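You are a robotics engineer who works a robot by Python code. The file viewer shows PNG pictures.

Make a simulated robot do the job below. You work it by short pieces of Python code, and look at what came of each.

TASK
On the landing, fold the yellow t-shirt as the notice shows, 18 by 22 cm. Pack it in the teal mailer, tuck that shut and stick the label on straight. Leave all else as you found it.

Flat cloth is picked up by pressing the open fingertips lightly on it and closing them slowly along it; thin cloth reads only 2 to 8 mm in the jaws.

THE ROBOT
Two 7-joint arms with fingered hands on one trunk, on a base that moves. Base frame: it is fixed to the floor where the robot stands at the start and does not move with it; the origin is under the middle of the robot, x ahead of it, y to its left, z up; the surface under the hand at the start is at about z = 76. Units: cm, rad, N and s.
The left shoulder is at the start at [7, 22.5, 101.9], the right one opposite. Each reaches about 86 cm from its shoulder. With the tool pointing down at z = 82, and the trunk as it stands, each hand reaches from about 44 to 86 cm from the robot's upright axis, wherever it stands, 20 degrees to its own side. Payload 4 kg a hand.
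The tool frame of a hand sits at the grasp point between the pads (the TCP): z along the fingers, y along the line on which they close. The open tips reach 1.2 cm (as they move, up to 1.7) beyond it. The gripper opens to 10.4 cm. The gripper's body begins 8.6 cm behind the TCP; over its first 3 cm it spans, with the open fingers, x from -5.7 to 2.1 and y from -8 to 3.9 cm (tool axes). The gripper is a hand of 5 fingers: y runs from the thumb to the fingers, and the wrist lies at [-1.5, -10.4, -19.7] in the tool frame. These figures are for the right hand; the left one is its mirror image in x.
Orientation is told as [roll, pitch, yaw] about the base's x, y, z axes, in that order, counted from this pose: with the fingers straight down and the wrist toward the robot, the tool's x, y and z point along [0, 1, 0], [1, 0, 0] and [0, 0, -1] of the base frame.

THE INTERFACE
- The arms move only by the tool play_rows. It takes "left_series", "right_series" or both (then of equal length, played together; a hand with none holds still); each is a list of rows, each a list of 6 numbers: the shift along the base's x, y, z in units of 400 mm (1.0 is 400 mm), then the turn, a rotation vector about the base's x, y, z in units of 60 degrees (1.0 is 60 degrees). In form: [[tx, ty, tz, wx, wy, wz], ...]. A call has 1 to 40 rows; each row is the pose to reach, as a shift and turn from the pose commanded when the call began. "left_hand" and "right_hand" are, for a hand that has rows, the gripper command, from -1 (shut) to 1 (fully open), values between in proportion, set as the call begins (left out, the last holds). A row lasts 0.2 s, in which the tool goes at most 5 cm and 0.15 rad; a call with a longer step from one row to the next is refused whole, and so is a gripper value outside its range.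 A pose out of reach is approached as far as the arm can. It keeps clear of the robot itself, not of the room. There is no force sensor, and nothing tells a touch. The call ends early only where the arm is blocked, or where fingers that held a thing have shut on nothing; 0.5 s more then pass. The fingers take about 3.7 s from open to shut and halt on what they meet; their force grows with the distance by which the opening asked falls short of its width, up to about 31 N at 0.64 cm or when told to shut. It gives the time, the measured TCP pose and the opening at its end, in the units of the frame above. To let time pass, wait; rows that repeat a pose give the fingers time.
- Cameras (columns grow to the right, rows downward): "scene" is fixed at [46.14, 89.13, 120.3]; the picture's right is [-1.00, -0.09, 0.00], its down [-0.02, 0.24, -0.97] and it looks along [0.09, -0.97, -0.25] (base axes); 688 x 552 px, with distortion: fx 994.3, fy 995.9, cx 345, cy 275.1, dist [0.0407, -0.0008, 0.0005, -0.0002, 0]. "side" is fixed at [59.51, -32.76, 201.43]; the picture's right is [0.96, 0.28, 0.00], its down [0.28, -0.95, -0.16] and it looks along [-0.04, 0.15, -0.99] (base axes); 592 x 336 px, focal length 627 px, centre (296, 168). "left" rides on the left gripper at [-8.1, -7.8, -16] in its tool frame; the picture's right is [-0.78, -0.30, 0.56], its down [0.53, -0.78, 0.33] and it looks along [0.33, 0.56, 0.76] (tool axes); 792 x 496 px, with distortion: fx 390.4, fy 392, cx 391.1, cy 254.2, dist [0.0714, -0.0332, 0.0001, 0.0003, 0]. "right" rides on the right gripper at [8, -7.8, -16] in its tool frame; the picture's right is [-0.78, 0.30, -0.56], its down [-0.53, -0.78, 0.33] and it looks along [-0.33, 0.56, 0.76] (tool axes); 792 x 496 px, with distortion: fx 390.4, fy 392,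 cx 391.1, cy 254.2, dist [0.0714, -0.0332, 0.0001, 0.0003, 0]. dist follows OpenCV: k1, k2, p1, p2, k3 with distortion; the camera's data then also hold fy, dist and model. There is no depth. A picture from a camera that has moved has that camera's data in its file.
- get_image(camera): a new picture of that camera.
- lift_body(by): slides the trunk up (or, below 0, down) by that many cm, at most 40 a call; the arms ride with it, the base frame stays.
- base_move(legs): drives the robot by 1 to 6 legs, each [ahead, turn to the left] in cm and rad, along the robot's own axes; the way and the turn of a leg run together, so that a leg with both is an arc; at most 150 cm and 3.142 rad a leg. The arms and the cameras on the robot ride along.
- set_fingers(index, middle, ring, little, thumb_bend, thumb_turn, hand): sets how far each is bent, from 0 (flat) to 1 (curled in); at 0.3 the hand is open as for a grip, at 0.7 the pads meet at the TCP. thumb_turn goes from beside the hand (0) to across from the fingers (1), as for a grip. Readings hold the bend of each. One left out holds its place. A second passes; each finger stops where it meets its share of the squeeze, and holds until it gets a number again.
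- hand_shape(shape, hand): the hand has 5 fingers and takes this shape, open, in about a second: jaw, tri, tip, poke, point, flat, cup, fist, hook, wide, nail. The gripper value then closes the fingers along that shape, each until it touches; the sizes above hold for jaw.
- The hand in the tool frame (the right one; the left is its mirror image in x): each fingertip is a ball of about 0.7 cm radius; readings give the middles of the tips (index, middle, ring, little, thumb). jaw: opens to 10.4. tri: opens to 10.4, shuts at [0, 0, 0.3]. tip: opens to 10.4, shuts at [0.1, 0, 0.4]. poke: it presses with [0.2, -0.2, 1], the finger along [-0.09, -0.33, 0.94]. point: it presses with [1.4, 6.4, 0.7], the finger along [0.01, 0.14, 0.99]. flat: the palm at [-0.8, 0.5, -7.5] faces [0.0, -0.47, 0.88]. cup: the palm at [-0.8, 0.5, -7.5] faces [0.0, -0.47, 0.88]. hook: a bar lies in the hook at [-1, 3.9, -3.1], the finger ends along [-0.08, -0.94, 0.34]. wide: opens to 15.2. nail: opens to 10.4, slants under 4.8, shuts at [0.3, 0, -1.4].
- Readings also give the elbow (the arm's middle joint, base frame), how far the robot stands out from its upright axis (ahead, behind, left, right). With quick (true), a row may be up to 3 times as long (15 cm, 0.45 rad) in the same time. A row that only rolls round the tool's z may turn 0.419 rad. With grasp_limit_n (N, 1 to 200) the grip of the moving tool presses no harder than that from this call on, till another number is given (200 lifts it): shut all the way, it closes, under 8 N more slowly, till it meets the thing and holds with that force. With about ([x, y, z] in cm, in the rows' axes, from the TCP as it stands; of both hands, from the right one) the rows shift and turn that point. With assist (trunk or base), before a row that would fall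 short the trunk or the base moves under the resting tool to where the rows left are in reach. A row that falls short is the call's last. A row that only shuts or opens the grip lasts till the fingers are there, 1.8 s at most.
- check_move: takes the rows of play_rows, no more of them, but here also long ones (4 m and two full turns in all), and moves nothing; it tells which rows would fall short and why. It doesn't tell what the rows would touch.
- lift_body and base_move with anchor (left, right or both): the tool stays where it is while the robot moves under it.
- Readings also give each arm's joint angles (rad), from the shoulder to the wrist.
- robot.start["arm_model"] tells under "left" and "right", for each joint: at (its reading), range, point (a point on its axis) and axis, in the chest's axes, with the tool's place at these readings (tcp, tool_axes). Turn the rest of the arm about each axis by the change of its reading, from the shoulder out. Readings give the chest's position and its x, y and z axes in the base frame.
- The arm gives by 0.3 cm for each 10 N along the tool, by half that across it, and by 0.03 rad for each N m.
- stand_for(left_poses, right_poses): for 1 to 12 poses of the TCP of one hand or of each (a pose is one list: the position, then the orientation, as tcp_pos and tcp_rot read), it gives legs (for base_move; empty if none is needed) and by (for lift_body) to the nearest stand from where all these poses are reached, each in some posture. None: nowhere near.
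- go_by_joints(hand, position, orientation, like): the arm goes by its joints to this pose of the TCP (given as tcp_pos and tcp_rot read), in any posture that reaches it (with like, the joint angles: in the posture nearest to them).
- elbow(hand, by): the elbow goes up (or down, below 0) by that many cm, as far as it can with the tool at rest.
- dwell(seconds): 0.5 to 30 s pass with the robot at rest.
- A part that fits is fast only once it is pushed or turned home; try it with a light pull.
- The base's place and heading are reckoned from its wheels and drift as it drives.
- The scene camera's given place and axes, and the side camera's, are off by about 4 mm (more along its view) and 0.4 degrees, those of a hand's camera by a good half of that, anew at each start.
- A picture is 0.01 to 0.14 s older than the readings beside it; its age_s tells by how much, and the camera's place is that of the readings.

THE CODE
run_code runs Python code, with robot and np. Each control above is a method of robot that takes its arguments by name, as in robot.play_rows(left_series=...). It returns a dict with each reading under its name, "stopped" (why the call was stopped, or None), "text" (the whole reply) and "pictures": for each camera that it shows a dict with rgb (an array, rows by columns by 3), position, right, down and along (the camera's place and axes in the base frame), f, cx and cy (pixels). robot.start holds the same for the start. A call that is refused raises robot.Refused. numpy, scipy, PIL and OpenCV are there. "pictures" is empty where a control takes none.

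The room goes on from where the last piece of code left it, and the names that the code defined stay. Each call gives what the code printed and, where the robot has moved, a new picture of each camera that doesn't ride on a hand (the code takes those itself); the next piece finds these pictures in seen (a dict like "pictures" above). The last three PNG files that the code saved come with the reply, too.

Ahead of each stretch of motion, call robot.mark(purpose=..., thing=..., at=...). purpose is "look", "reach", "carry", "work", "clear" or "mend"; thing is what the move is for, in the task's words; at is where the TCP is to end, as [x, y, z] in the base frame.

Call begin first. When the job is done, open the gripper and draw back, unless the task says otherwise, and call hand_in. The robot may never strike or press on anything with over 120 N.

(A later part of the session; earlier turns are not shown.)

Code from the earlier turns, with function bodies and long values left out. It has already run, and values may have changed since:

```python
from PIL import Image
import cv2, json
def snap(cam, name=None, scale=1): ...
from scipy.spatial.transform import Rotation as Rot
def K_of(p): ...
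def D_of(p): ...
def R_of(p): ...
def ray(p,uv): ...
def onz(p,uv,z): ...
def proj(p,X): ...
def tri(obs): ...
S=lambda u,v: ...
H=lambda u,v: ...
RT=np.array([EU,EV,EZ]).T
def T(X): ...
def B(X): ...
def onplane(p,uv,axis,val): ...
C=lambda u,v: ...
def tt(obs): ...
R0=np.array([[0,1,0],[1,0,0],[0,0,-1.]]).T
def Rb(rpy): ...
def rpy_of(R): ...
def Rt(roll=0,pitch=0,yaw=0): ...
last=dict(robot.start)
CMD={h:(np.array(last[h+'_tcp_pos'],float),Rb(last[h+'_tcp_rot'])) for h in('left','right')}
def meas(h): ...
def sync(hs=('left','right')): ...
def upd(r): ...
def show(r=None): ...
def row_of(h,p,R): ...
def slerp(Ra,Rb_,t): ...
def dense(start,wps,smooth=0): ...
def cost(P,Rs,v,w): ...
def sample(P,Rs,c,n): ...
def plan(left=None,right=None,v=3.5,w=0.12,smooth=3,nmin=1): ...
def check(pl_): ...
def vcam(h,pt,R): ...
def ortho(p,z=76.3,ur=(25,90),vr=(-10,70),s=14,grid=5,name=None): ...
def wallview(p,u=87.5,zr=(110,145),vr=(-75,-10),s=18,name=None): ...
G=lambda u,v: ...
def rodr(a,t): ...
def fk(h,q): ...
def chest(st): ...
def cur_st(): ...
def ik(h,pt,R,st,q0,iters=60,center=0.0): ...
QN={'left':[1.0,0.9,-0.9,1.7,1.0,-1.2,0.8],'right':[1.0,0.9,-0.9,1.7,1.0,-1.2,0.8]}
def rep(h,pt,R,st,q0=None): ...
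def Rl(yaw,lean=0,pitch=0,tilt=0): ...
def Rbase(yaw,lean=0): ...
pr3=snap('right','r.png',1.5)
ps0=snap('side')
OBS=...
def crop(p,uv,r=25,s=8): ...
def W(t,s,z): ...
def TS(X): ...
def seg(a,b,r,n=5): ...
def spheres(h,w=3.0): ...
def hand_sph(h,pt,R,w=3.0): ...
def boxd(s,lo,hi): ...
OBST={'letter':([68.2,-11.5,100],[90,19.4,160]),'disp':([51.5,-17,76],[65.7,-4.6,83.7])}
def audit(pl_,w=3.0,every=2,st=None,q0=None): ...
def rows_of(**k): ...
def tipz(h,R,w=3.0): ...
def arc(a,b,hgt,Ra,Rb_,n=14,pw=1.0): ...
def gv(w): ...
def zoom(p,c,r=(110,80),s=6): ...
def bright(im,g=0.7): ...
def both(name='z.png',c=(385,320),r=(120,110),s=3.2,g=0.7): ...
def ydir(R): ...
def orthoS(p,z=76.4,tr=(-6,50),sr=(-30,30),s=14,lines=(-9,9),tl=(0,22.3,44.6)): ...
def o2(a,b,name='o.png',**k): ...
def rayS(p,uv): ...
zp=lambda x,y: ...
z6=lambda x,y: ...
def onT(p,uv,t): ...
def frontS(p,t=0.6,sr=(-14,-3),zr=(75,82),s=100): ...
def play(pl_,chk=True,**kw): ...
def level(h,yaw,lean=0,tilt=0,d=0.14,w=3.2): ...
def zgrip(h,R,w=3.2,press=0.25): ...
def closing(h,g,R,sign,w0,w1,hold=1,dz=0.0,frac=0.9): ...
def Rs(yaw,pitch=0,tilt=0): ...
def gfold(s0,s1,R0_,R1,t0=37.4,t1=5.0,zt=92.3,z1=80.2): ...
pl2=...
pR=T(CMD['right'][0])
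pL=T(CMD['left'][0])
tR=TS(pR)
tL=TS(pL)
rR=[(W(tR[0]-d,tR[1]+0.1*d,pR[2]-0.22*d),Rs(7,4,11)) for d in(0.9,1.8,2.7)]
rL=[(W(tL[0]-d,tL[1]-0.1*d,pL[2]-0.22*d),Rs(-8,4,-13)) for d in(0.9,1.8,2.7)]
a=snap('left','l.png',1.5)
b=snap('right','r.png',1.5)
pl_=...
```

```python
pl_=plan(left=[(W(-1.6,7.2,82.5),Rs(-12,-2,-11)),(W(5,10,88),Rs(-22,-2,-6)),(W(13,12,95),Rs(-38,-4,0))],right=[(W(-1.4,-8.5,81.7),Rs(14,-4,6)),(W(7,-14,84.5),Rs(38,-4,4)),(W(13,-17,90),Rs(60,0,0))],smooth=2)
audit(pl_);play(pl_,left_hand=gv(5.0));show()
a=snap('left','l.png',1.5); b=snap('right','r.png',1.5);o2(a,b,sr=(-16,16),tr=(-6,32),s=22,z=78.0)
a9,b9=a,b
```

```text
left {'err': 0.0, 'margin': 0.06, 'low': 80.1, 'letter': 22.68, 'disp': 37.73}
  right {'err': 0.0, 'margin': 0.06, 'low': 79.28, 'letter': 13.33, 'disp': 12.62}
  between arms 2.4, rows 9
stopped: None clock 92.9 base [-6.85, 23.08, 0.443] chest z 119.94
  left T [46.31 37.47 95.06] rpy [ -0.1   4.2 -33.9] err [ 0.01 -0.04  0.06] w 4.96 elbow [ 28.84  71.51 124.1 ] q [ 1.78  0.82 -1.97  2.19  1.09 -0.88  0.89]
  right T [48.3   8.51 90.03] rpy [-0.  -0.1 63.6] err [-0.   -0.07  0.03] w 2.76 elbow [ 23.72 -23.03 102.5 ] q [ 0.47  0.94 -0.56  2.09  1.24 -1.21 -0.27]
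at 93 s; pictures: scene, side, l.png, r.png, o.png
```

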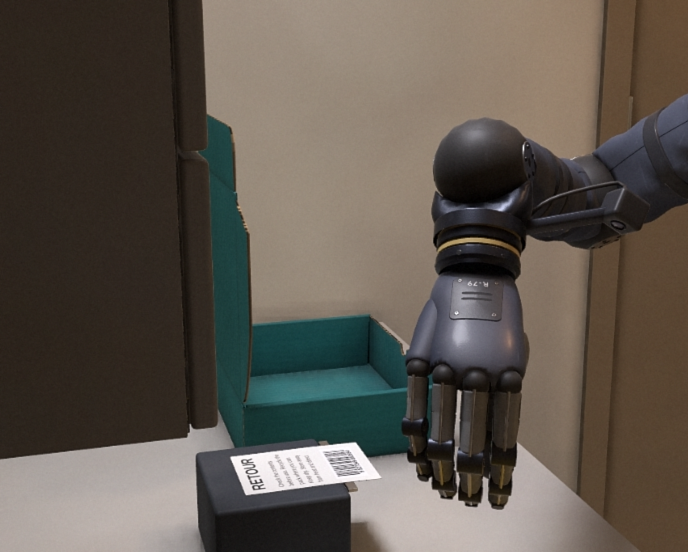

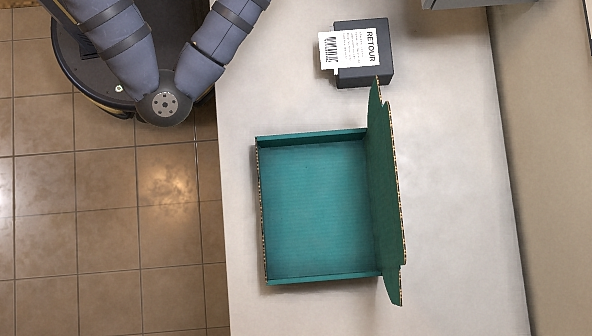

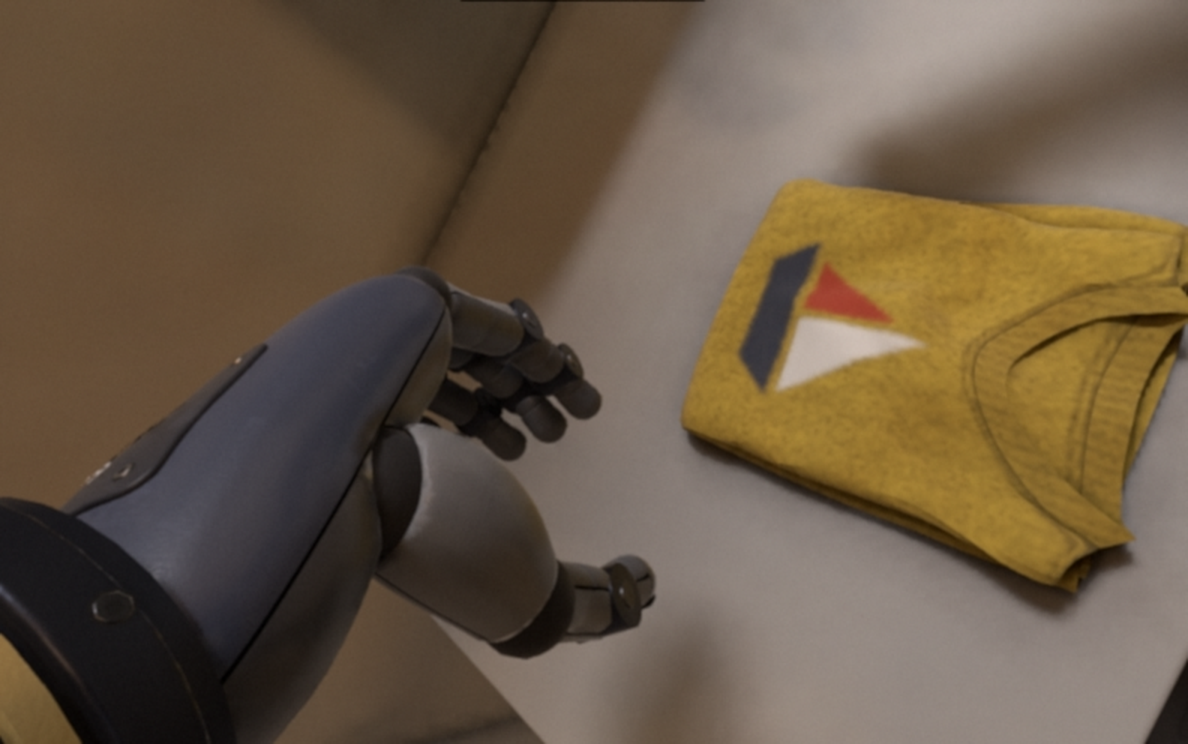

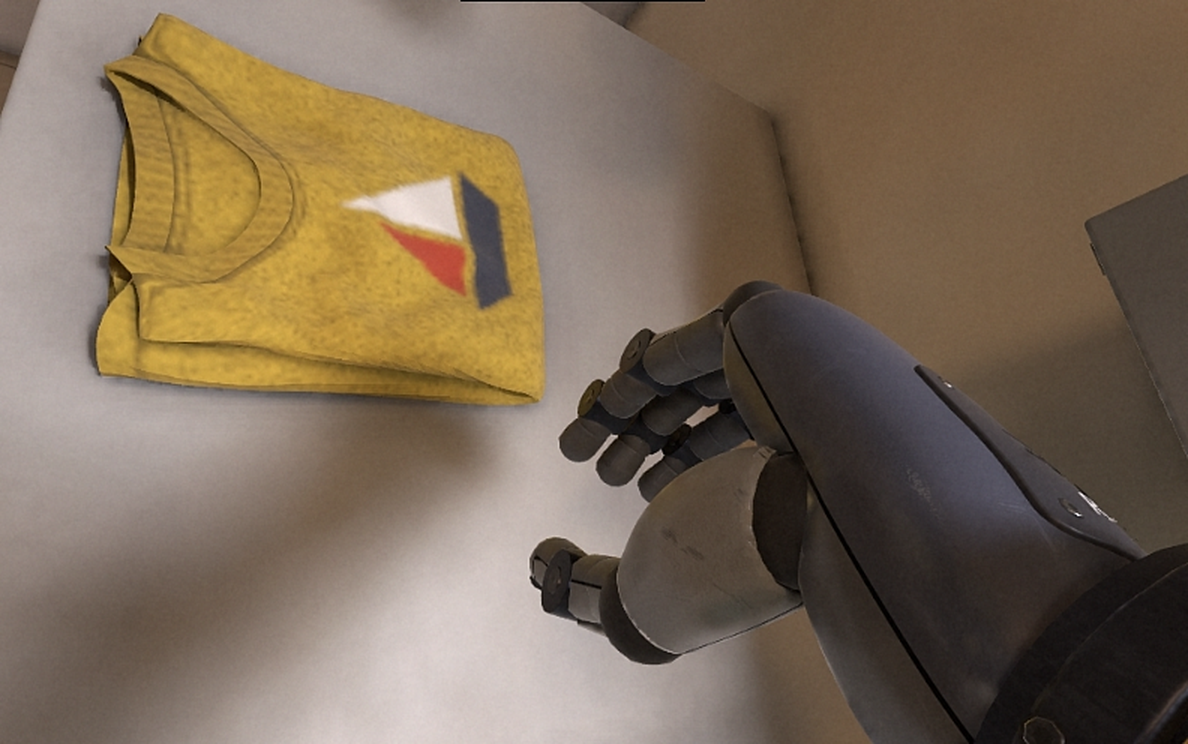

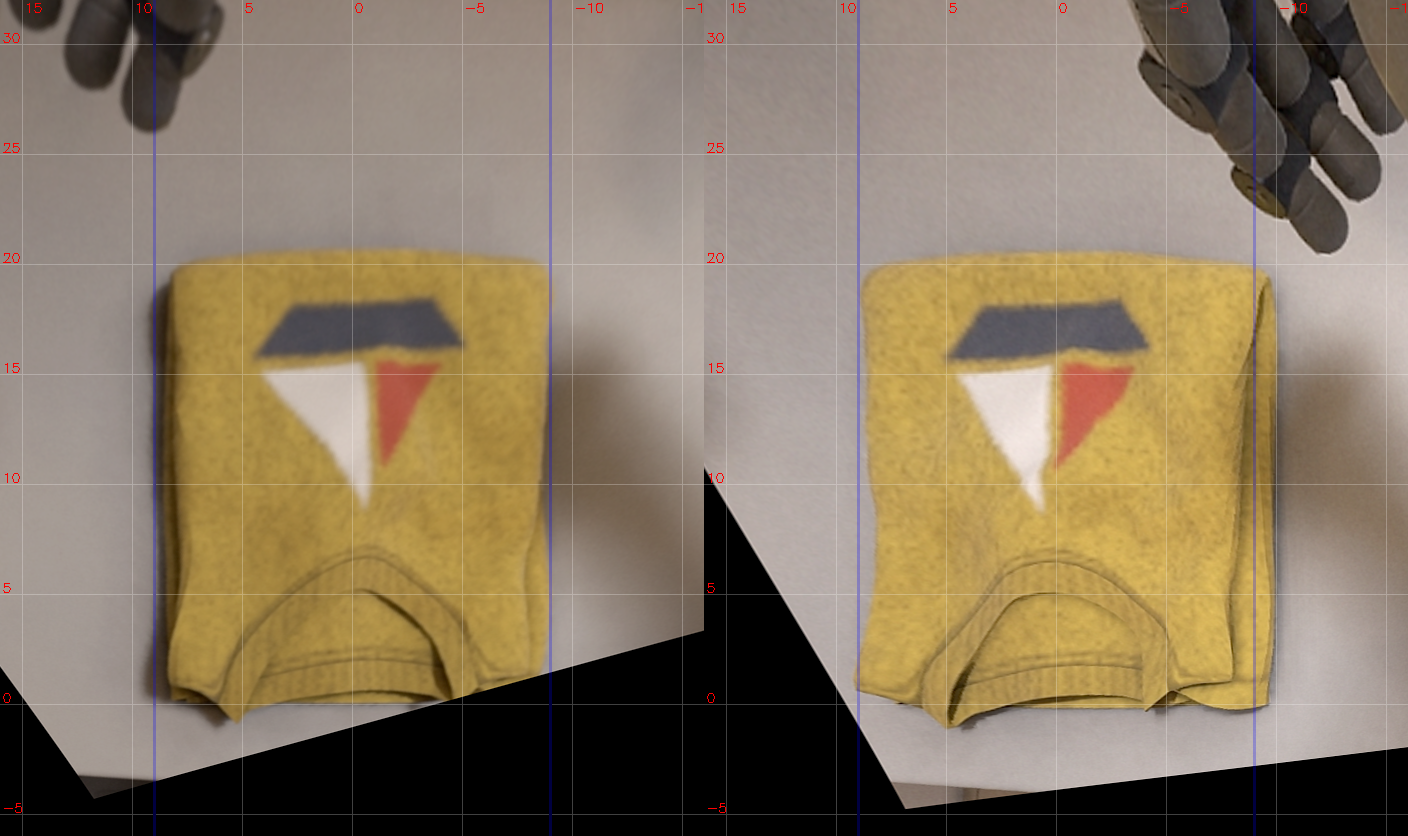

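```python
print('mast',tt([(a9,H(923,344)),(b9,H(342,205))]),'hull',tt([(a9,H(766,393)),(b9,H(461,172))]),tt([(a9,H(822,243)),(b9,H(481,310))]))
print('neck tip',tt([(a9,H(1134,540)),(b9,H(104,68))]))
def planeview(p,o,ex,ey,xr,yr,s=25,grid=2,g=0.6):
    xs=np.arange(xr[0],xr[1],1/s);ys=np.arange(yr[1],yr[0],-1/s)
    Y,X=np.meshgrid(ys,xs,indexing='ij')
    P=np.array(o,float)+X.ravel()[:,None]*np.array(ex,float)+Y.ravel()[:,None]*np.array(ey,float)
    uv=proj(p,B(P)).reshape(*X.shape,2).astype(np.float32)
    im=bright(cv2.remap(p['rgb'],uv[...,0],uv[...,1],cv2.INTER_CUBIC),g);ov=im.copy()
    for y_ in np.arange(np.ceil(yr[0]/grid)*grid,yr[1],grid):
        y=int(round((yr[1]-y_)*s));cv2.line(ov,(0,y),(im.shape[1],y),(255,255,255),1)
        for m in(im,ov):cv2.putText(m,'%g'%y_,(2,y-2),0,0.42,(255,0,0),1)
    for x_ in np.arange(np.ceil(xr[0]/grid)*grid,xr[1],grid):
        x=int(round((x_-xr[0])*s));cv2.line(ov,(x,0),(x,im.shape[0]),(255,255,255),1)
        for m in(im,ov):cv2.putText(m,'%g'%x_,(x+2,12),0,0.42,(255,0,0),1)
    return cv2.addWeighted(im,0.8,ov,0.2,0)
Image.fromarray(np.hstack([planeview(p,[59.4,0,0],[0,-1,0],[0,0,1],(18,44),(74,114),s=22) for p in(pr3,pl2)])).save('z.png')
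Image.fromarray(np.hstack([planeview(p,[0,0,83.0],[0,-1,0],[1,0,0],(22,60),(34,64),s=20,g=0.8) for p in(ps0,pl2)])).save('z2.png')
```

```text
mast (array([42.82, 25.02, 79.19]), array([0.14, 0.14])) hull (array([49.23, 30.23, 78.58]), array([0.07, 0.07])) (array([50.27, 20.98, 78.86]), array([0.02, 0.02]))
neck tip (array([32.78, 29.81, 77.54]), array([0.11, 0.11]))
Traceback (most recent call last):
  File "code54", line 17, in <module>
    Image.fromarray(np.hstack([planeview(p,[59.4,0,0],[0,-1,0],[0,0,1],(18,44),(74,114),s=22) for p in(pr3,pl2)])).save('z.png')
                               ~~~~~~~~~^^^^^^^^^^^^^^^^^^^^^^^^^^^^^^^^^^^^^^^^^^^^^^^^^^^^^
  File "code54", line 8, in planeview
    uv=proj(p,B(P)).reshape(*X.shape,2).astype(np.float32)
       ~~~~^^^^^^^^
  File "code2", line 20, in proj
    c=(X-np.array(p['position']))@R_of(p).T
                  ~^^^^^^^^^^^^
KeyError: 'position'
at 93 s; pictures: none, as the robot has not moved
```

```python
PL2=OBS['A'][1][1]
Image.fromarray(np.hstack([planeview(p,[59.4,0,0],[0,-1,0],[0,0,1],(18,44),(74,114),s=22) for p in(pr3,PL2)])).save('z.png')
Image.fromarray(np.hstack([planeview(p,[0,0,83.0],[0,-1,0],[1,0,0],(22,60),(34,64),s=20,g=0.8) for p in(ps0,PL2)])).save('z2.png')
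```

```text
at 93 s; pictures: z.png, z2.png
```

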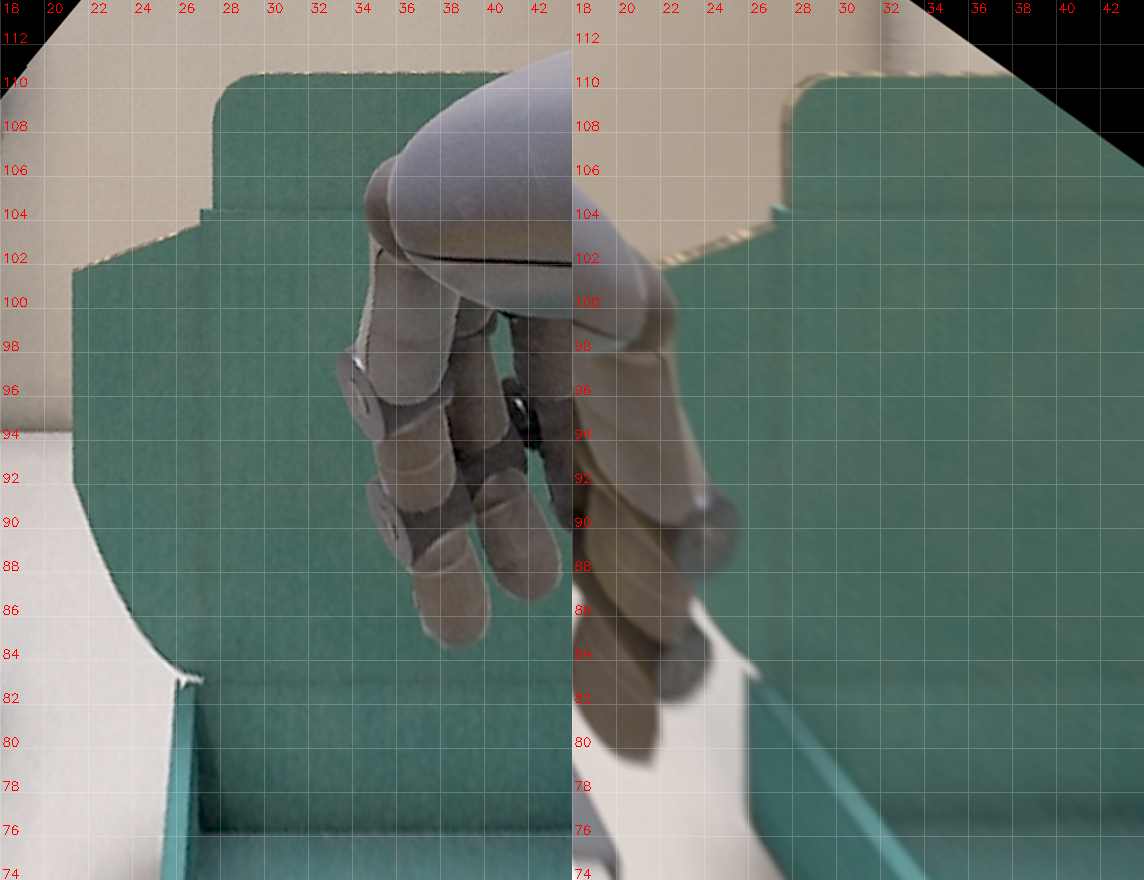

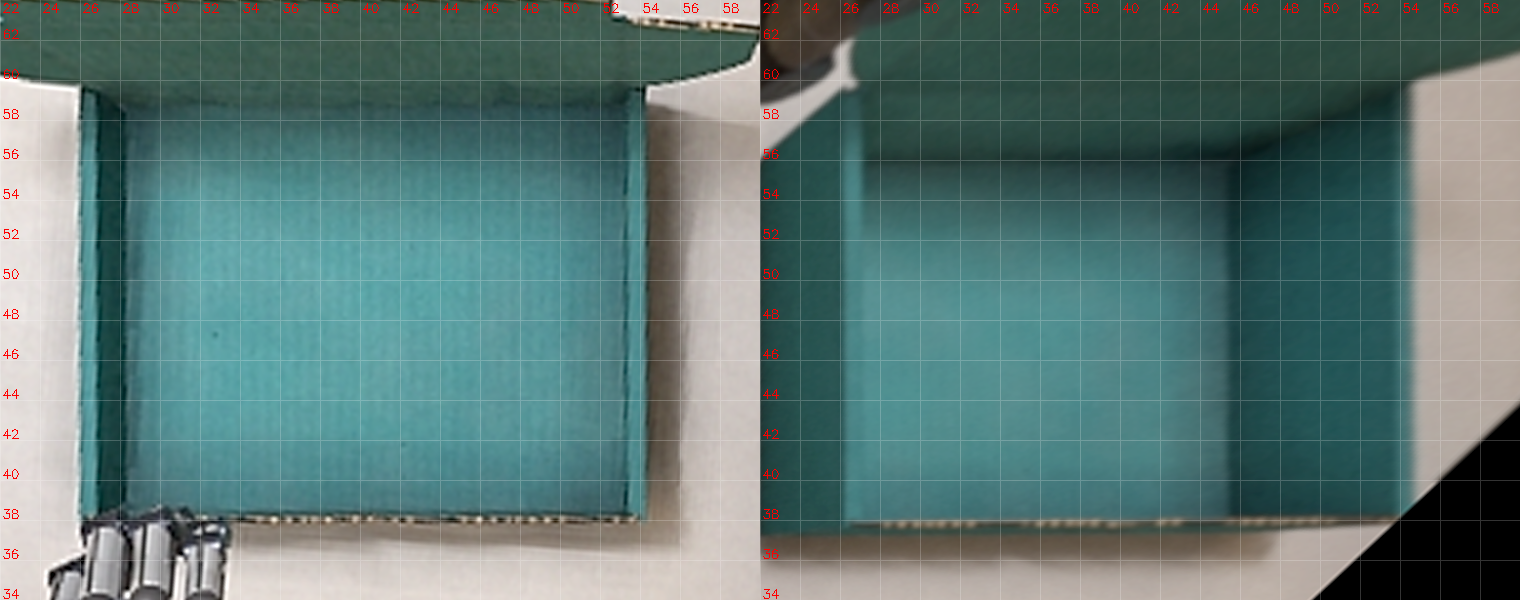

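```python
def Rh(head,pitch=0,tilt=0):
    return RT@Rot.from_euler('z',head,degrees=True).as_matrix()@Rot.from_euler('y',-pitch,degrees=True).as_matrix()@Rot.from_euler('x',tilt,degrees=True).as_matrix()@R0
def setbox(du=0,dv=0):
    f=lambda lo,hi:(np.array(lo)+[du,dv,0],np.array(hi)+[du,dv,0])
    OBST['lid']=f([59.3,-59.3,76],[59.8,-21.3,110.8]);OBST['front']=f([37.6,-54.4,76],[38.1,-26.1,83]);OBST['wL']=f([37.6,-27,76],[59.4,-26.1,83]);OBST['wR']=f([37.6,-54.4,76],[59.4,-53.5,83])
    OBST['wall']=f([-100,-90,0],[100,-72.7,250]);OBST['letter']=f([68.6,-10.3,100],[90,20.2,160]);OBST['disp']=f([51.4,-15.7,76],[65.7,-3.4,83.7])
setbox(0.1,-1.2)
def gap(a,b): return (np.linalg.norm(a[:,None,:3]-b[None,:,:3],axis=2)-a[:,None,3]-b[None,:,3]).min()
import itertools
res=[];uc=48.7;ve=-48.3
for d in(11.6,12.4):
  for z in(81,83):
    Ls=[];Rr_=[]
    for toe,pit,til in itertools.product((0,10,20,30),(0,10,20,30),(0,6,12,18)):
        s=hand_sph('left',[uc+d/2,ve,z],Rh(-90-toe,pit,til),0.6);c=min(boxd(s,*OBST[k]) for k in('lid','wR'))
        if c>0.4:Ls.append((toe,pit,til,c,s))
    for toe,pit,til in itertools.product((0,10,20,30),(0,10,20,30),(6,14,22,30)):
        s=hand_sph('right',[uc-d/2,ve,z],Rh(-90+toe,pit,til),0.6);c=min(boxd(s,*OBST[k]) for k in('front','wR'))
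        if c>0.4:Rr_.append((toe,pit,til,c,s))
    out=[]
    for l in Ls:
        for r_ in Rr_:
            g=gap(l[4],r_[4])
            if g>1.0:out.append((l[0]+r_[0]+0.7*(l[2]+r_[2])+0.3*abs(l[1]-r_[1]),l[:3],round(l[3],1),r_[:3],round(r_[3],1),round(g,1)))
    out.sort();print(d,z,len(Ls),len(Rr_),len(out))
    for o in out[:6]:print('   ',o)
```

```text
11.6 81 12 6 38
    (49.8, (0, 20, 18), np.float64(0.5), (30, 10, 6), np.float64(0.6), np.float64(1.3))
    (49.8, (0, 30, 18), np.float64(0.5), (30, 20, 6), np.float64(0.5), np.float64(1.7))
    (52.8, (0, 20, 18), np.float64(0.5), (30, 0, 6), np.float64(0.7), np.float64(2.1))
    (52.8, (0, 30, 18), np.float64(0.5), (30, 10, 6), np.float64(0.6), np.float64(3.5))
    (55.4, (0, 10, 18), np.float64(0.5), (30, 0, 14), np.float64(0.6), np.float64(2.1))
    (55.4, (0, 20, 18), np.float64(0.5), (30, 10, 14), np.float64(0.6), np.float64(2.2))
11.6 83 12 24 173
    (31.6, (10, 0, 12), np.float64(0.5), (0, 30, 6), np.float64(0.5), np.float64(1.7))
    (39.8, (10, 30, 18), np.float64(0.5), (10, 20, 6), np.float64(0.4), np.float64(1.3))
    (41.6, (10, 0, 12), np.float64(0.5), (10, 30, 6), np.float64(0.5), np.float64(3.0))
    (42.8, (0, 20, 18), np.float64(0.5), (20, 0, 6), np.float64(0.5), np.float64(1.4))
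    (42.8, (0, 30, 18), np.float64(0.5), (20, 10, 6), np.float64(0.5), np.float64(2.2))
    (45.8, (0, 0, 18), np.float64(0.5), (20, 30, 6), np.float64(0.7), np.float64(1.7))
12.4 81 1 0 0
12.4 83 1 10 5
    (45.8, (20, 0, 18), np.float64(0.6), (0, 30, 6), np.float64(0.4), np.float64(1.1))
    (65.8, (20, 0, 18), np.float64(0.6), (20, 30, 6), np.float64(0.5), np.float64(1.2))
    (75.8, (20, 0, 18), np.float64(0.6), (30, 30, 6), np.float64(0.7), np.float64(2.7))
    (89.6, (20, 0, 18), np.float64(0.6), (30, 20, 30), np.float64(0.4), np.float64(6.3))
    (92.6, (20, 0, 18), np.float64(0.6), (30, 30, 30), np.float64(0.4), np.float64(6.5))
at 93 s; pictures: none, as the robot has not moved
```

```python
from scipy.optimize import minimize
def evalx(x,d=11.6,z=80,off=0,verbose=False):
    l=hand_sph('left',[uc+off+d/2,ve,z],Rh(-90-x[0],x[1],x[2]),1.0);r_=hand_sph('right',[uc+off-d/2,ve,z],Rh(-90+x[3],x[4],x[5]),1.0)
    c=[boxd(l,*OBST['lid']),boxd(l,*OBST['wR']),boxd(r_,*OBST['front']),boxd(r_,*OBST['wR']),gap(l,r_)-0.5]
    if verbose:print('   x',np.round(x),'clear',np.round(c,2))
    return sum(max(0,0.8-ci)**2 for ci in c)*300+0.01*(x[0]**2+x[3]**2+0.7*x[1]**2+0.7*x[4]**2+x[2]**2+x[5]**2)
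rng=np.random.default_rng(0)
for d,z,off in((11.6,80,-0.3),(11.0,80,-0.4),(10.4,80,-0.4),(11.0,82,-0.6)):
    best=min((minimize(evalx,rng.uniform([0,-5,0,0,-5,-5],[30,30,20,35,30,15]),args=(d,z,off),method='Nelder-Mead',options=dict(maxfev=500)) for _ in range(5)),key=lambda r:r.fun)
    print(d,z,off,round(best.fun,1));evalx(best.x,d,z,off,True)
```

```text
11.6 80 -0.3 17.9
   x [ 5. 11. 20. 35.  3.  4.] clear [0.92 2.53 0.77 0.77 0.79]
11.0 80 -0.4 11.2
   x [ 4. -4.  7. 31.  8. -1.] clear [0.85 1.16 0.78 1.58 0.8 ]
10.4 80 -0.4 9.0
   x [ 4.  1.  4. 27. 14. -2.] clear [0.79 1.64 0.78 2.17 0.79]
11.0 82 -0.6 10.5
   x [  2.  22.  16.   1. -10. -20.] clear [1.27 4.07 0.79 1.52 0.8 ]
at 93 s; pictures: none, as the robot has not moved
```

```python
uL=uc+4.95;uR=uc-5.75
RcL=Rh(-94,2,6);RcR=Rh(-62,13,0)
def tryst(st,items,q0=None):
    out=[]
    for h,pt,R in items:
        best=None
        for q_ in([QN[h],[1.4,0.5,-2.0,1.8,0.5,-0.9,1.5],[0.5,0.7,-0.6,2.0,0.5,-1.2,0.5]]):
            q,e,m,pts=ik(h,pt,R,st,q_,center=0.5)
            if best is None or (e<0.3,m)>(best[1]<0.3,best[2]):best=(q,e,m,pts)
        q,e,m,pts=best;out.append('%s e%.1f m%.2f el%s'%(h[0],e,m,pts[3].round(0).astype(int).tolist()))
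    print(st,' | '.join(out))
items=[('left',[uL,-22,103],RcL),('right',[uR,-22,103],RcR),('left',[uL,ve,80],RcL),('right',[uR,ve,80],RcR)]
for st in[(3,-3,-45,120),(3,-3,-55,120),(3,-8,-50,120),(3,-8,-60,120),(0,-12,-45,120),(3,2,-55,116),(3,-14,-40,120)]:tryst(st,items)
```

```text
(3, -3, -45, 120) l e0.0 m0.42 el[54, 19, 113] | r e0.0 m0.07 el[21, -35, 132] | l e0.0 m0.70 el[50, -7, 107] | r e0.0 m0.55 el[5, -44, 97]
(3, -3, -55, 120) l e0.0 m0.30 el[54, 20, 117] | r e3.7 m0.00 el[17, -36, 129] | l e0.0 m0.99 el[54, -7, 108] | r e0.0 m0.43 el[5, -43, 101]
(3, -8, -50, 120) l e0.0 m0.28 el[52, 20, 118] | r e6.3 m0.00 el[19, -39, 131] | l e0.0 m1.01 el[54, -7, 108] | r e0.0 m0.49 el[6, -48, 99]
(3, -8, -60, 120) l e0.0 m0.19 el[49, 19, 127] | r e13.5 m0.00 el[14, -42, 130] | l e0.0 m0.98 el[52, -6, 101] | r e0.0 m0.28 el[5, -44, 99]
(0, -12, -45, 120) l e0.0 m0.38 el[47, 19, 116] | r e9.6 m0.00 el[19, -42, 130] | l e0.0 m0.94 el[48, -7, 103] | r e0.0 m0.42 el[6, -48, 96]
(3, 2, -55, 116) l e0.0 m0.41 el[57, 18, 112] | r e0.0 m0.06 el[15, -32, 129] | l e0.0 m0.86 el[52, -7, 105] | r e0.0 m0.50 el[4, -41, 100]
(3, -14, -40, 120) l e0.0 m0.31 el[49, 19, 115] | r e7.1 m0.00 el[24, -42, 132] | l e0.0 m0.92 el[53, -7, 107] | r e0.0 m0.40 el[5, -43, 90]
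at 93 s; pictures: none, as the robot has not moved
```

```python
for st in[(2,1,-42,120),(2,1,-46,120),(2,4,-46,120),(-2,1,-42,120)]:tryst(st,items)
W0=5.2
RpR=Rs(7,-3,16);RpL=Rs(-7,-3,-16)
tR=tipz('right',RpR,W0);tL=tipz('left',RpL,W0);print(tR.round(2).tolist())
pR=W(18.7,-5.6,76.82-tR[:,2].min());pL=W(18.6,4.7,76.82-tL[:,2].min())
print(np.c_[TS(pR+tR),(pR+tR)[:,2]],np.c_[TS(pL+tL),(pL+tL)[:,2]])
pl_=plan(right=[(W(17,-10,86),Rs(22,-2,11)),(pR+[0,0,3.4],RpR)],left=[(W(17,7.5,87),Rs(-16,-3,-11)),(pL+[0,0,3.4],RpL)],smooth=3,v=3)
audit(pl_,w=W0,every=1)
robot.mark(purpose='reach',thing='the folded yellow t-shirt',at=B(pR).tolist())
play(pl_,left_hand=gv(W0),right_hand=gv(W0));show()
a,b=both(r=(150,130),s=2.6);o2(a,b,sr=(-14,14),tr=(5,30),s=25,z=77.6)
```

```text
(2, 1, -42, 120) l e0.0 m0.58 el[54, 19, 113] | r e0.0 m0.20 el[20, -34, 132] | l e0.0 m0.39 el[43, -9, 107] | r e0.0 m0.63 el[5, -45, 102]
(2, 1, -46, 120) l e0.0 m0.52 el[55, 19, 113] | r e0.0 m0.15 el[18, -34, 131] | l e0.0 m0.55 el[46, -8, 107] | r e0.0 m0.65 el[5, -43, 102]
(2, 4, -46, 120) l e0.0 m0.59 el[55, 19, 113] | r e0.0 m0.22 el[17, -33, 131] | l e0.0 m0.33 el[42, -10, 108] | r e0.0 m0.67 el[5, -41, 102]
(-2, 1, -42, 120) l e0.0 m0.71 el[50, 19, 113] | r e0.0 m0.16 el[17, -33, 130] | l e1.0 m0.20 el[37, -11, 108] | r e0.0 m0.62 el[5, -43, 102]
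[[3.12, 1.32, -0.38], [3.41, -0.29, -0.83], [3.72, -1.91, -0.91], [4.3, -3.7, -0.21], [-3.3, -0.55, -0.11]]
[[21.9  -4.5  77.35]
 [22.08 -6.13 76.91]
 [22.28 -7.76 76.82]
 [22.74 -9.58 77.52]
 [15.37 -5.93 77.62]] [[21.8   3.6  77.35]
 [21.98  5.23 76.91]
 [22.18  6.86 76.82]
 [22.64  8.68 77.52]
 [15.27  5.03 77.62]]
  left {'err': 0.0, 'margin': 0.35, 'low': 79.49, 'letter': 19.43, 'disp': 33.63, 'lid': 49.8, 'front': 55.5, 'wL': 55.14, 'wR': 81.67, 'wall': 99.0}
  right {'err': 0.0, 'margin': 0.44, 'low': 79.49, 'letter': 11.88, 'disp': 12.7, 'lid': 21.44, 'front': 16.22, 'wL': 16.22, 'wR': 34.83, 'wall': 46.53}
  between arms 0.5, rows 9
stopped: None clock 95.3 base [-6.85, 23.08, 0.443] chest z 119.83
  left T [52.41 30.61 81.14] rpy [-16.2   3.4  -2.9] err [ 0.01 -0.    0.01] w 5.15 elbow [ 33.41  65.26 111.4 ] q [ 1.29  0.57 -1.86  1.84  0.58 -0.87  1.66]
  right T [53.2  20.29 81.09] rpy [16.   3.3 10.7] err [-0.01 -0.05 -0.04] w 5.12 elbow [ 24.75 -10.04  92.3 ] q [ 0.38  0.44 -0.67  1.89  0.43 -1.26  0.77]
at 95 s; pictures: scene, side, z.png, o.png
```

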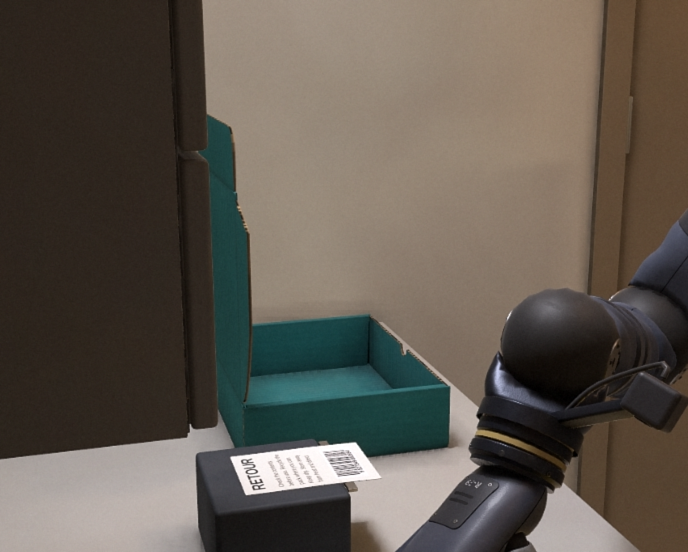

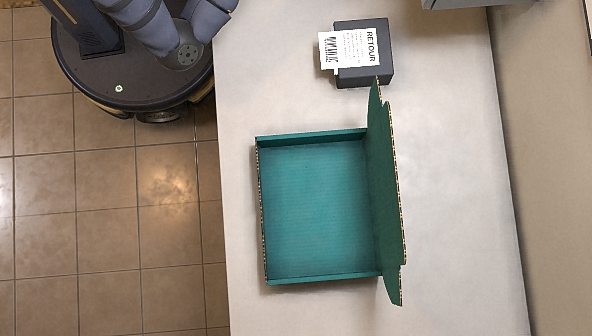

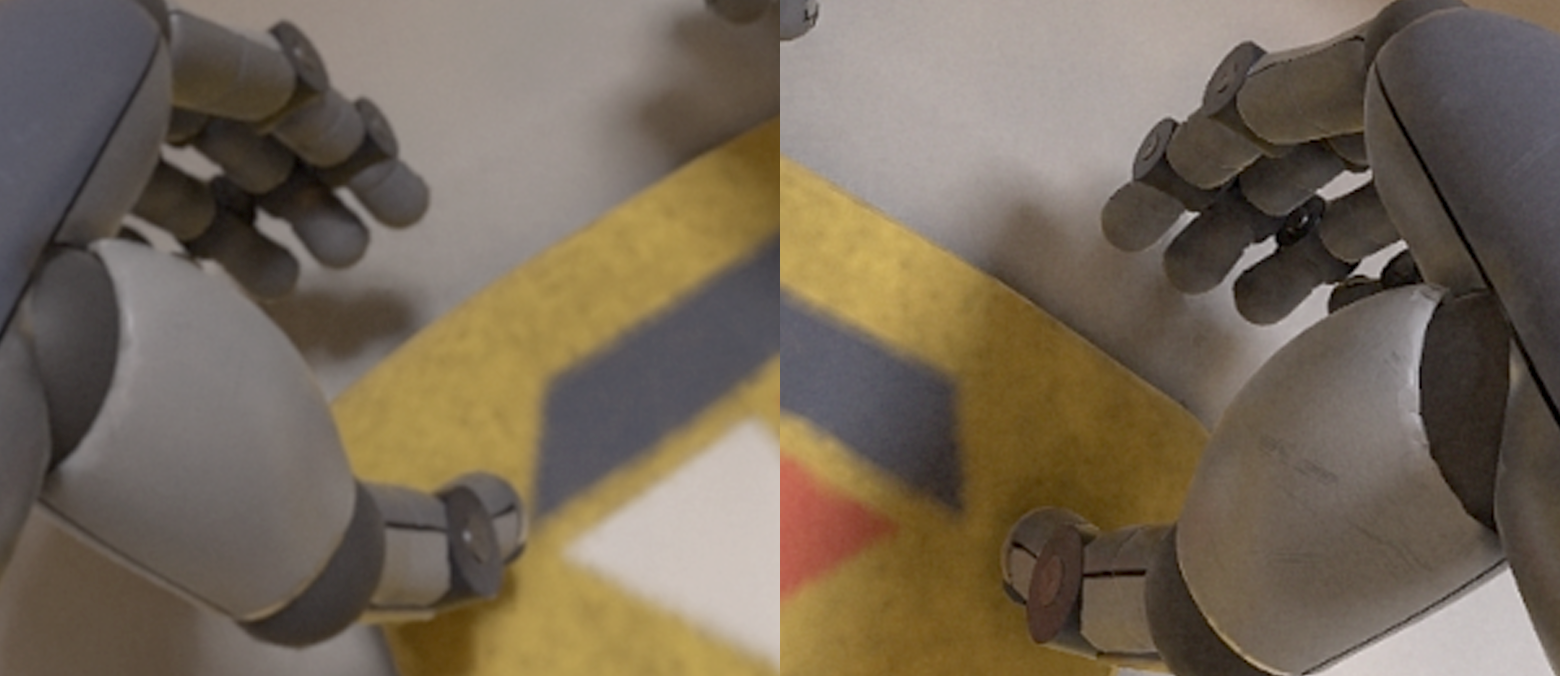

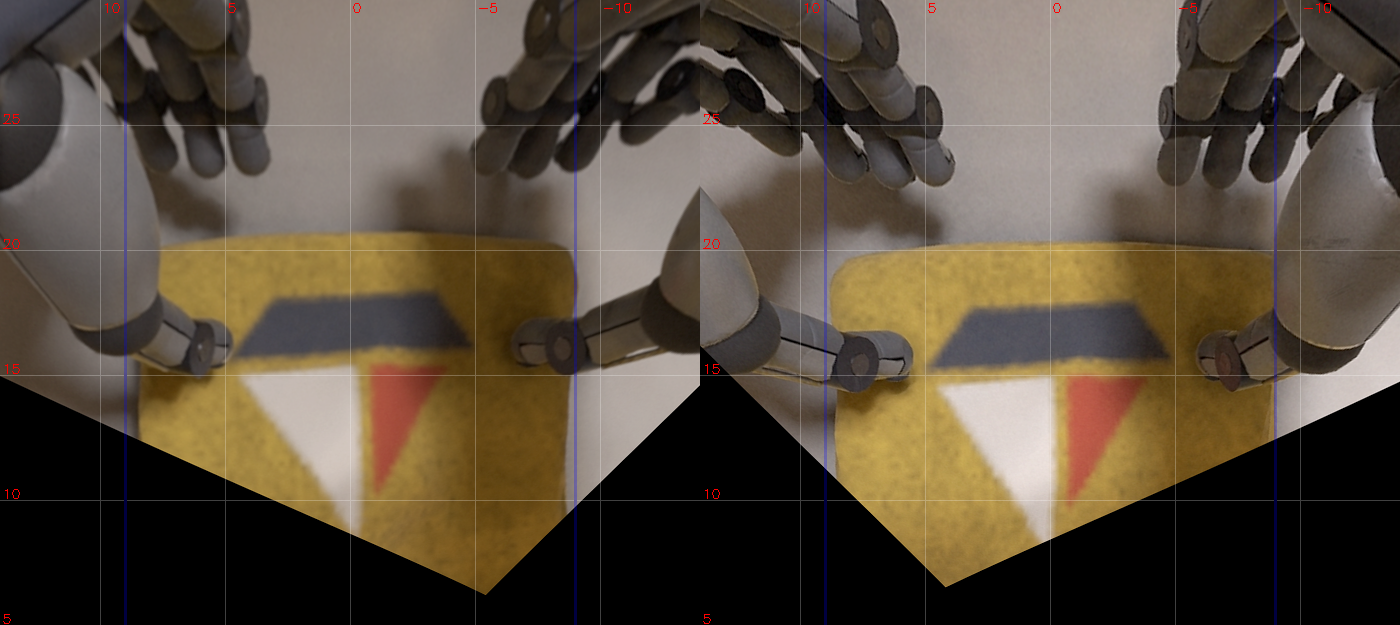

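```python
pR=W(18.4,-5.7,pR[2]);pL=W(18.3,4.75,pL[2])
play(plan(right=[(pR,RpR)],left=[(pL,RpL)],v=0.9),chk=False);show()
for h in('left','right'):print(last[h+'_fingertips'])
a,b=both(r=(150,130),s=2.6)
```

```text
stopped: None clock 96.4 base [-6.85, 23.08, 0.443] chest z 119.85
  left T [52.09 30.59 77.85] rpy [-16.2   3.3  -3. ] err [-0.   -0.05  0.12] w 5.15 elbow [ 32.97  64.68 109.2 ] q [ 1.22  0.56 -1.86  1.78  0.5  -0.84  1.68]
  right T [52.89 20.23 77.9 ] rpy [16.   3.2 10.8] err [-0.02  0.01  0.17] w 5.12 elbow [ 23.45 -10.07  91.7 ] q [ 0.34  0.44 -0.68  1.83  0.4  -1.18  0.75]
[[-0.67, 3.34, 0.36], [1.14, 3.32, 0.42], [2.79, 3.42, -0.03], [4.23, 3.44, -1.15], [-0.01, -3.43, 0.34]]
[[0.58, 3.25, 0.33], [-1.08, 3.37, 0.35], [-2.74, 3.43, -0.04], [-4.24, 3.55, -1.2], [-0.01, -3.44, 0.23]]
at 96 s; pictures: scene, side, z.png
```

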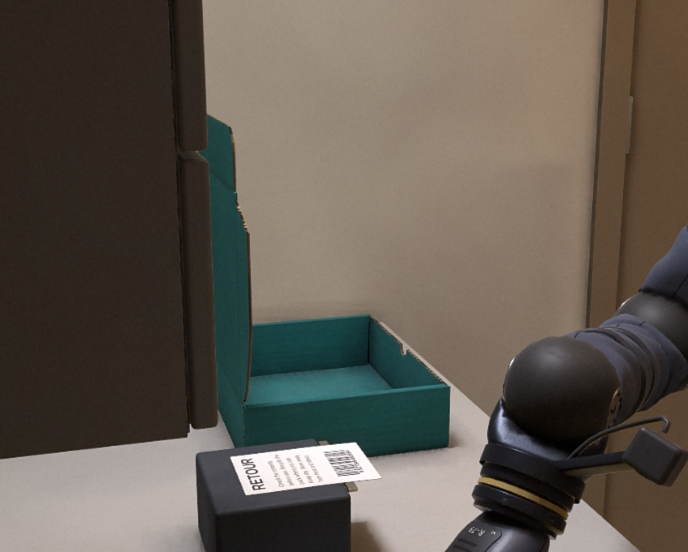

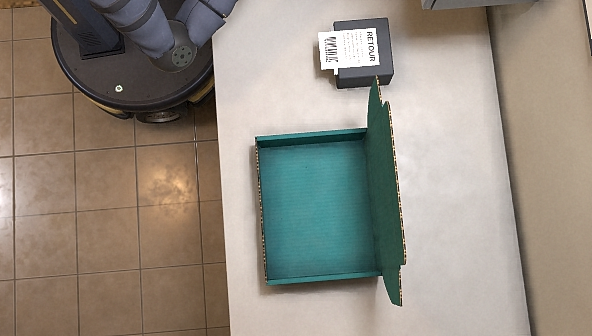

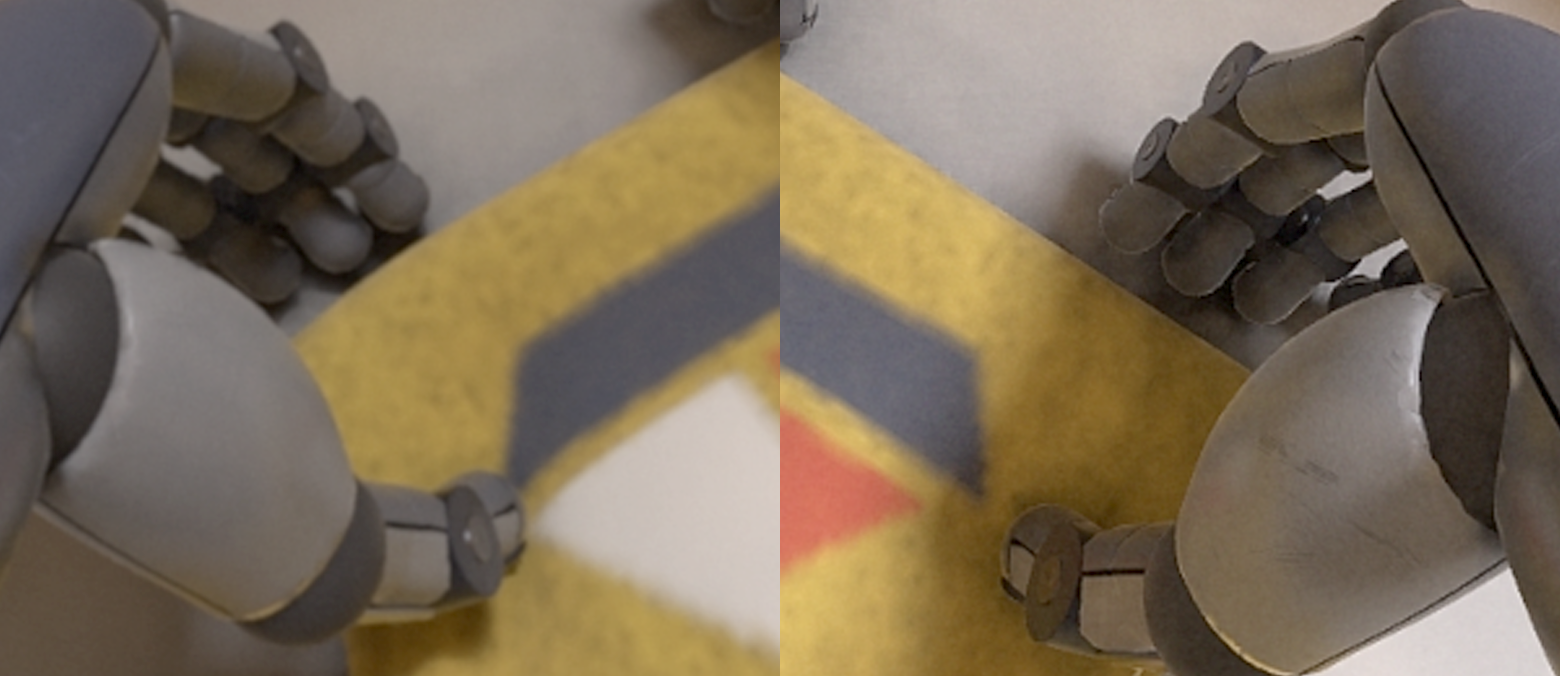

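```python
robot.mark(purpose='reach',thing='the folded yellow t-shirt (pinch the fold)',at=B(W(16.2,-5.8,77.7)).tolist())
def scoop(h,p0,yaw,tilt):
    th0=p0+tipz(h,Rs(yaw,-3,tilt),W0)[4];out=[]
    for i in range(1,11):
        f=min(1,i*0.56/(W0-0.8));w=W0-(W0-0.8)*f;R=Rs(yaw,-3-6*f,tilt);t=tipz(h,R,w)
        p=th0-t[4];p[2]=76.8-t[:4,2].min();out.append((p,R))
    return out
pl_=rows_of(right=scoop('right',pR,7,16),left=scoop('left',pL,-7,-16));audit(pl_,w=1)
play(pl_,left_hand=-1,right_hand=-1,grasp_limit_n=14);show()
for h in('left','right'):print(last[h+'_fingertips'])
a=snap('left','l.png',1.5); b=snap('right','r.png',1.5)
```

```text
left {'err': 0.0, 'margin': 0.71, 'low': 76.06, 'letter': 22.05, 'disp': 33.19, 'lid': 49.92, 'front': 54.59, 'wL': 54.26, 'wR': 81.09, 'wall': 99.0}
  right {'err': 0.0, 'margin': 0.67, 'low': 76.06, 'letter': 17.52, 'disp': 16.01, 'lid': 28.71, 'front': 17.26, 'wL': 17.26, 'wR': 40.51, 'wall': 56.65}
  between arms 0.6, rows 10
stopped: None clock 98.9 base [-6.85, 23.08, 0.443] chest z 119.81
  left T [49.99 30.65 77.87] rpy [-16.    8.9  -3. ] err [ 0.08 -0.11  0.16] w 0.06 elbow [ 33.41  64.72 110.3 ] q [ 1.26  0.56 -1.89  1.81  0.64 -0.85  1.64]
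  right T [50.81 19.85 77.83] rpy [16.   8.6 10.7] err [0.04 0.04 0.12] w 0.19 elbow [ 23.51 -10.2   91.8 ] q [ 0.34  0.45 -0.68  1.86  0.45 -1.28  0.77]
[[-0.59, 0.38, 0.53], [1.13, 0.58, 0.54], [2.83, 0.11, 0.15], [4.29, 0.23, -1.24], [0.01, -2.03, 0.44]]
[[0.67, 0.46, 0.45], [-1.11, 0.5, 0.51], [-2.74, 0.36, 0.0], [-4.28, 0.19, -1.23], [0.03, -1.92, 0.41]]
at 99 s; pictures: scene, side, l.png, r.png
```

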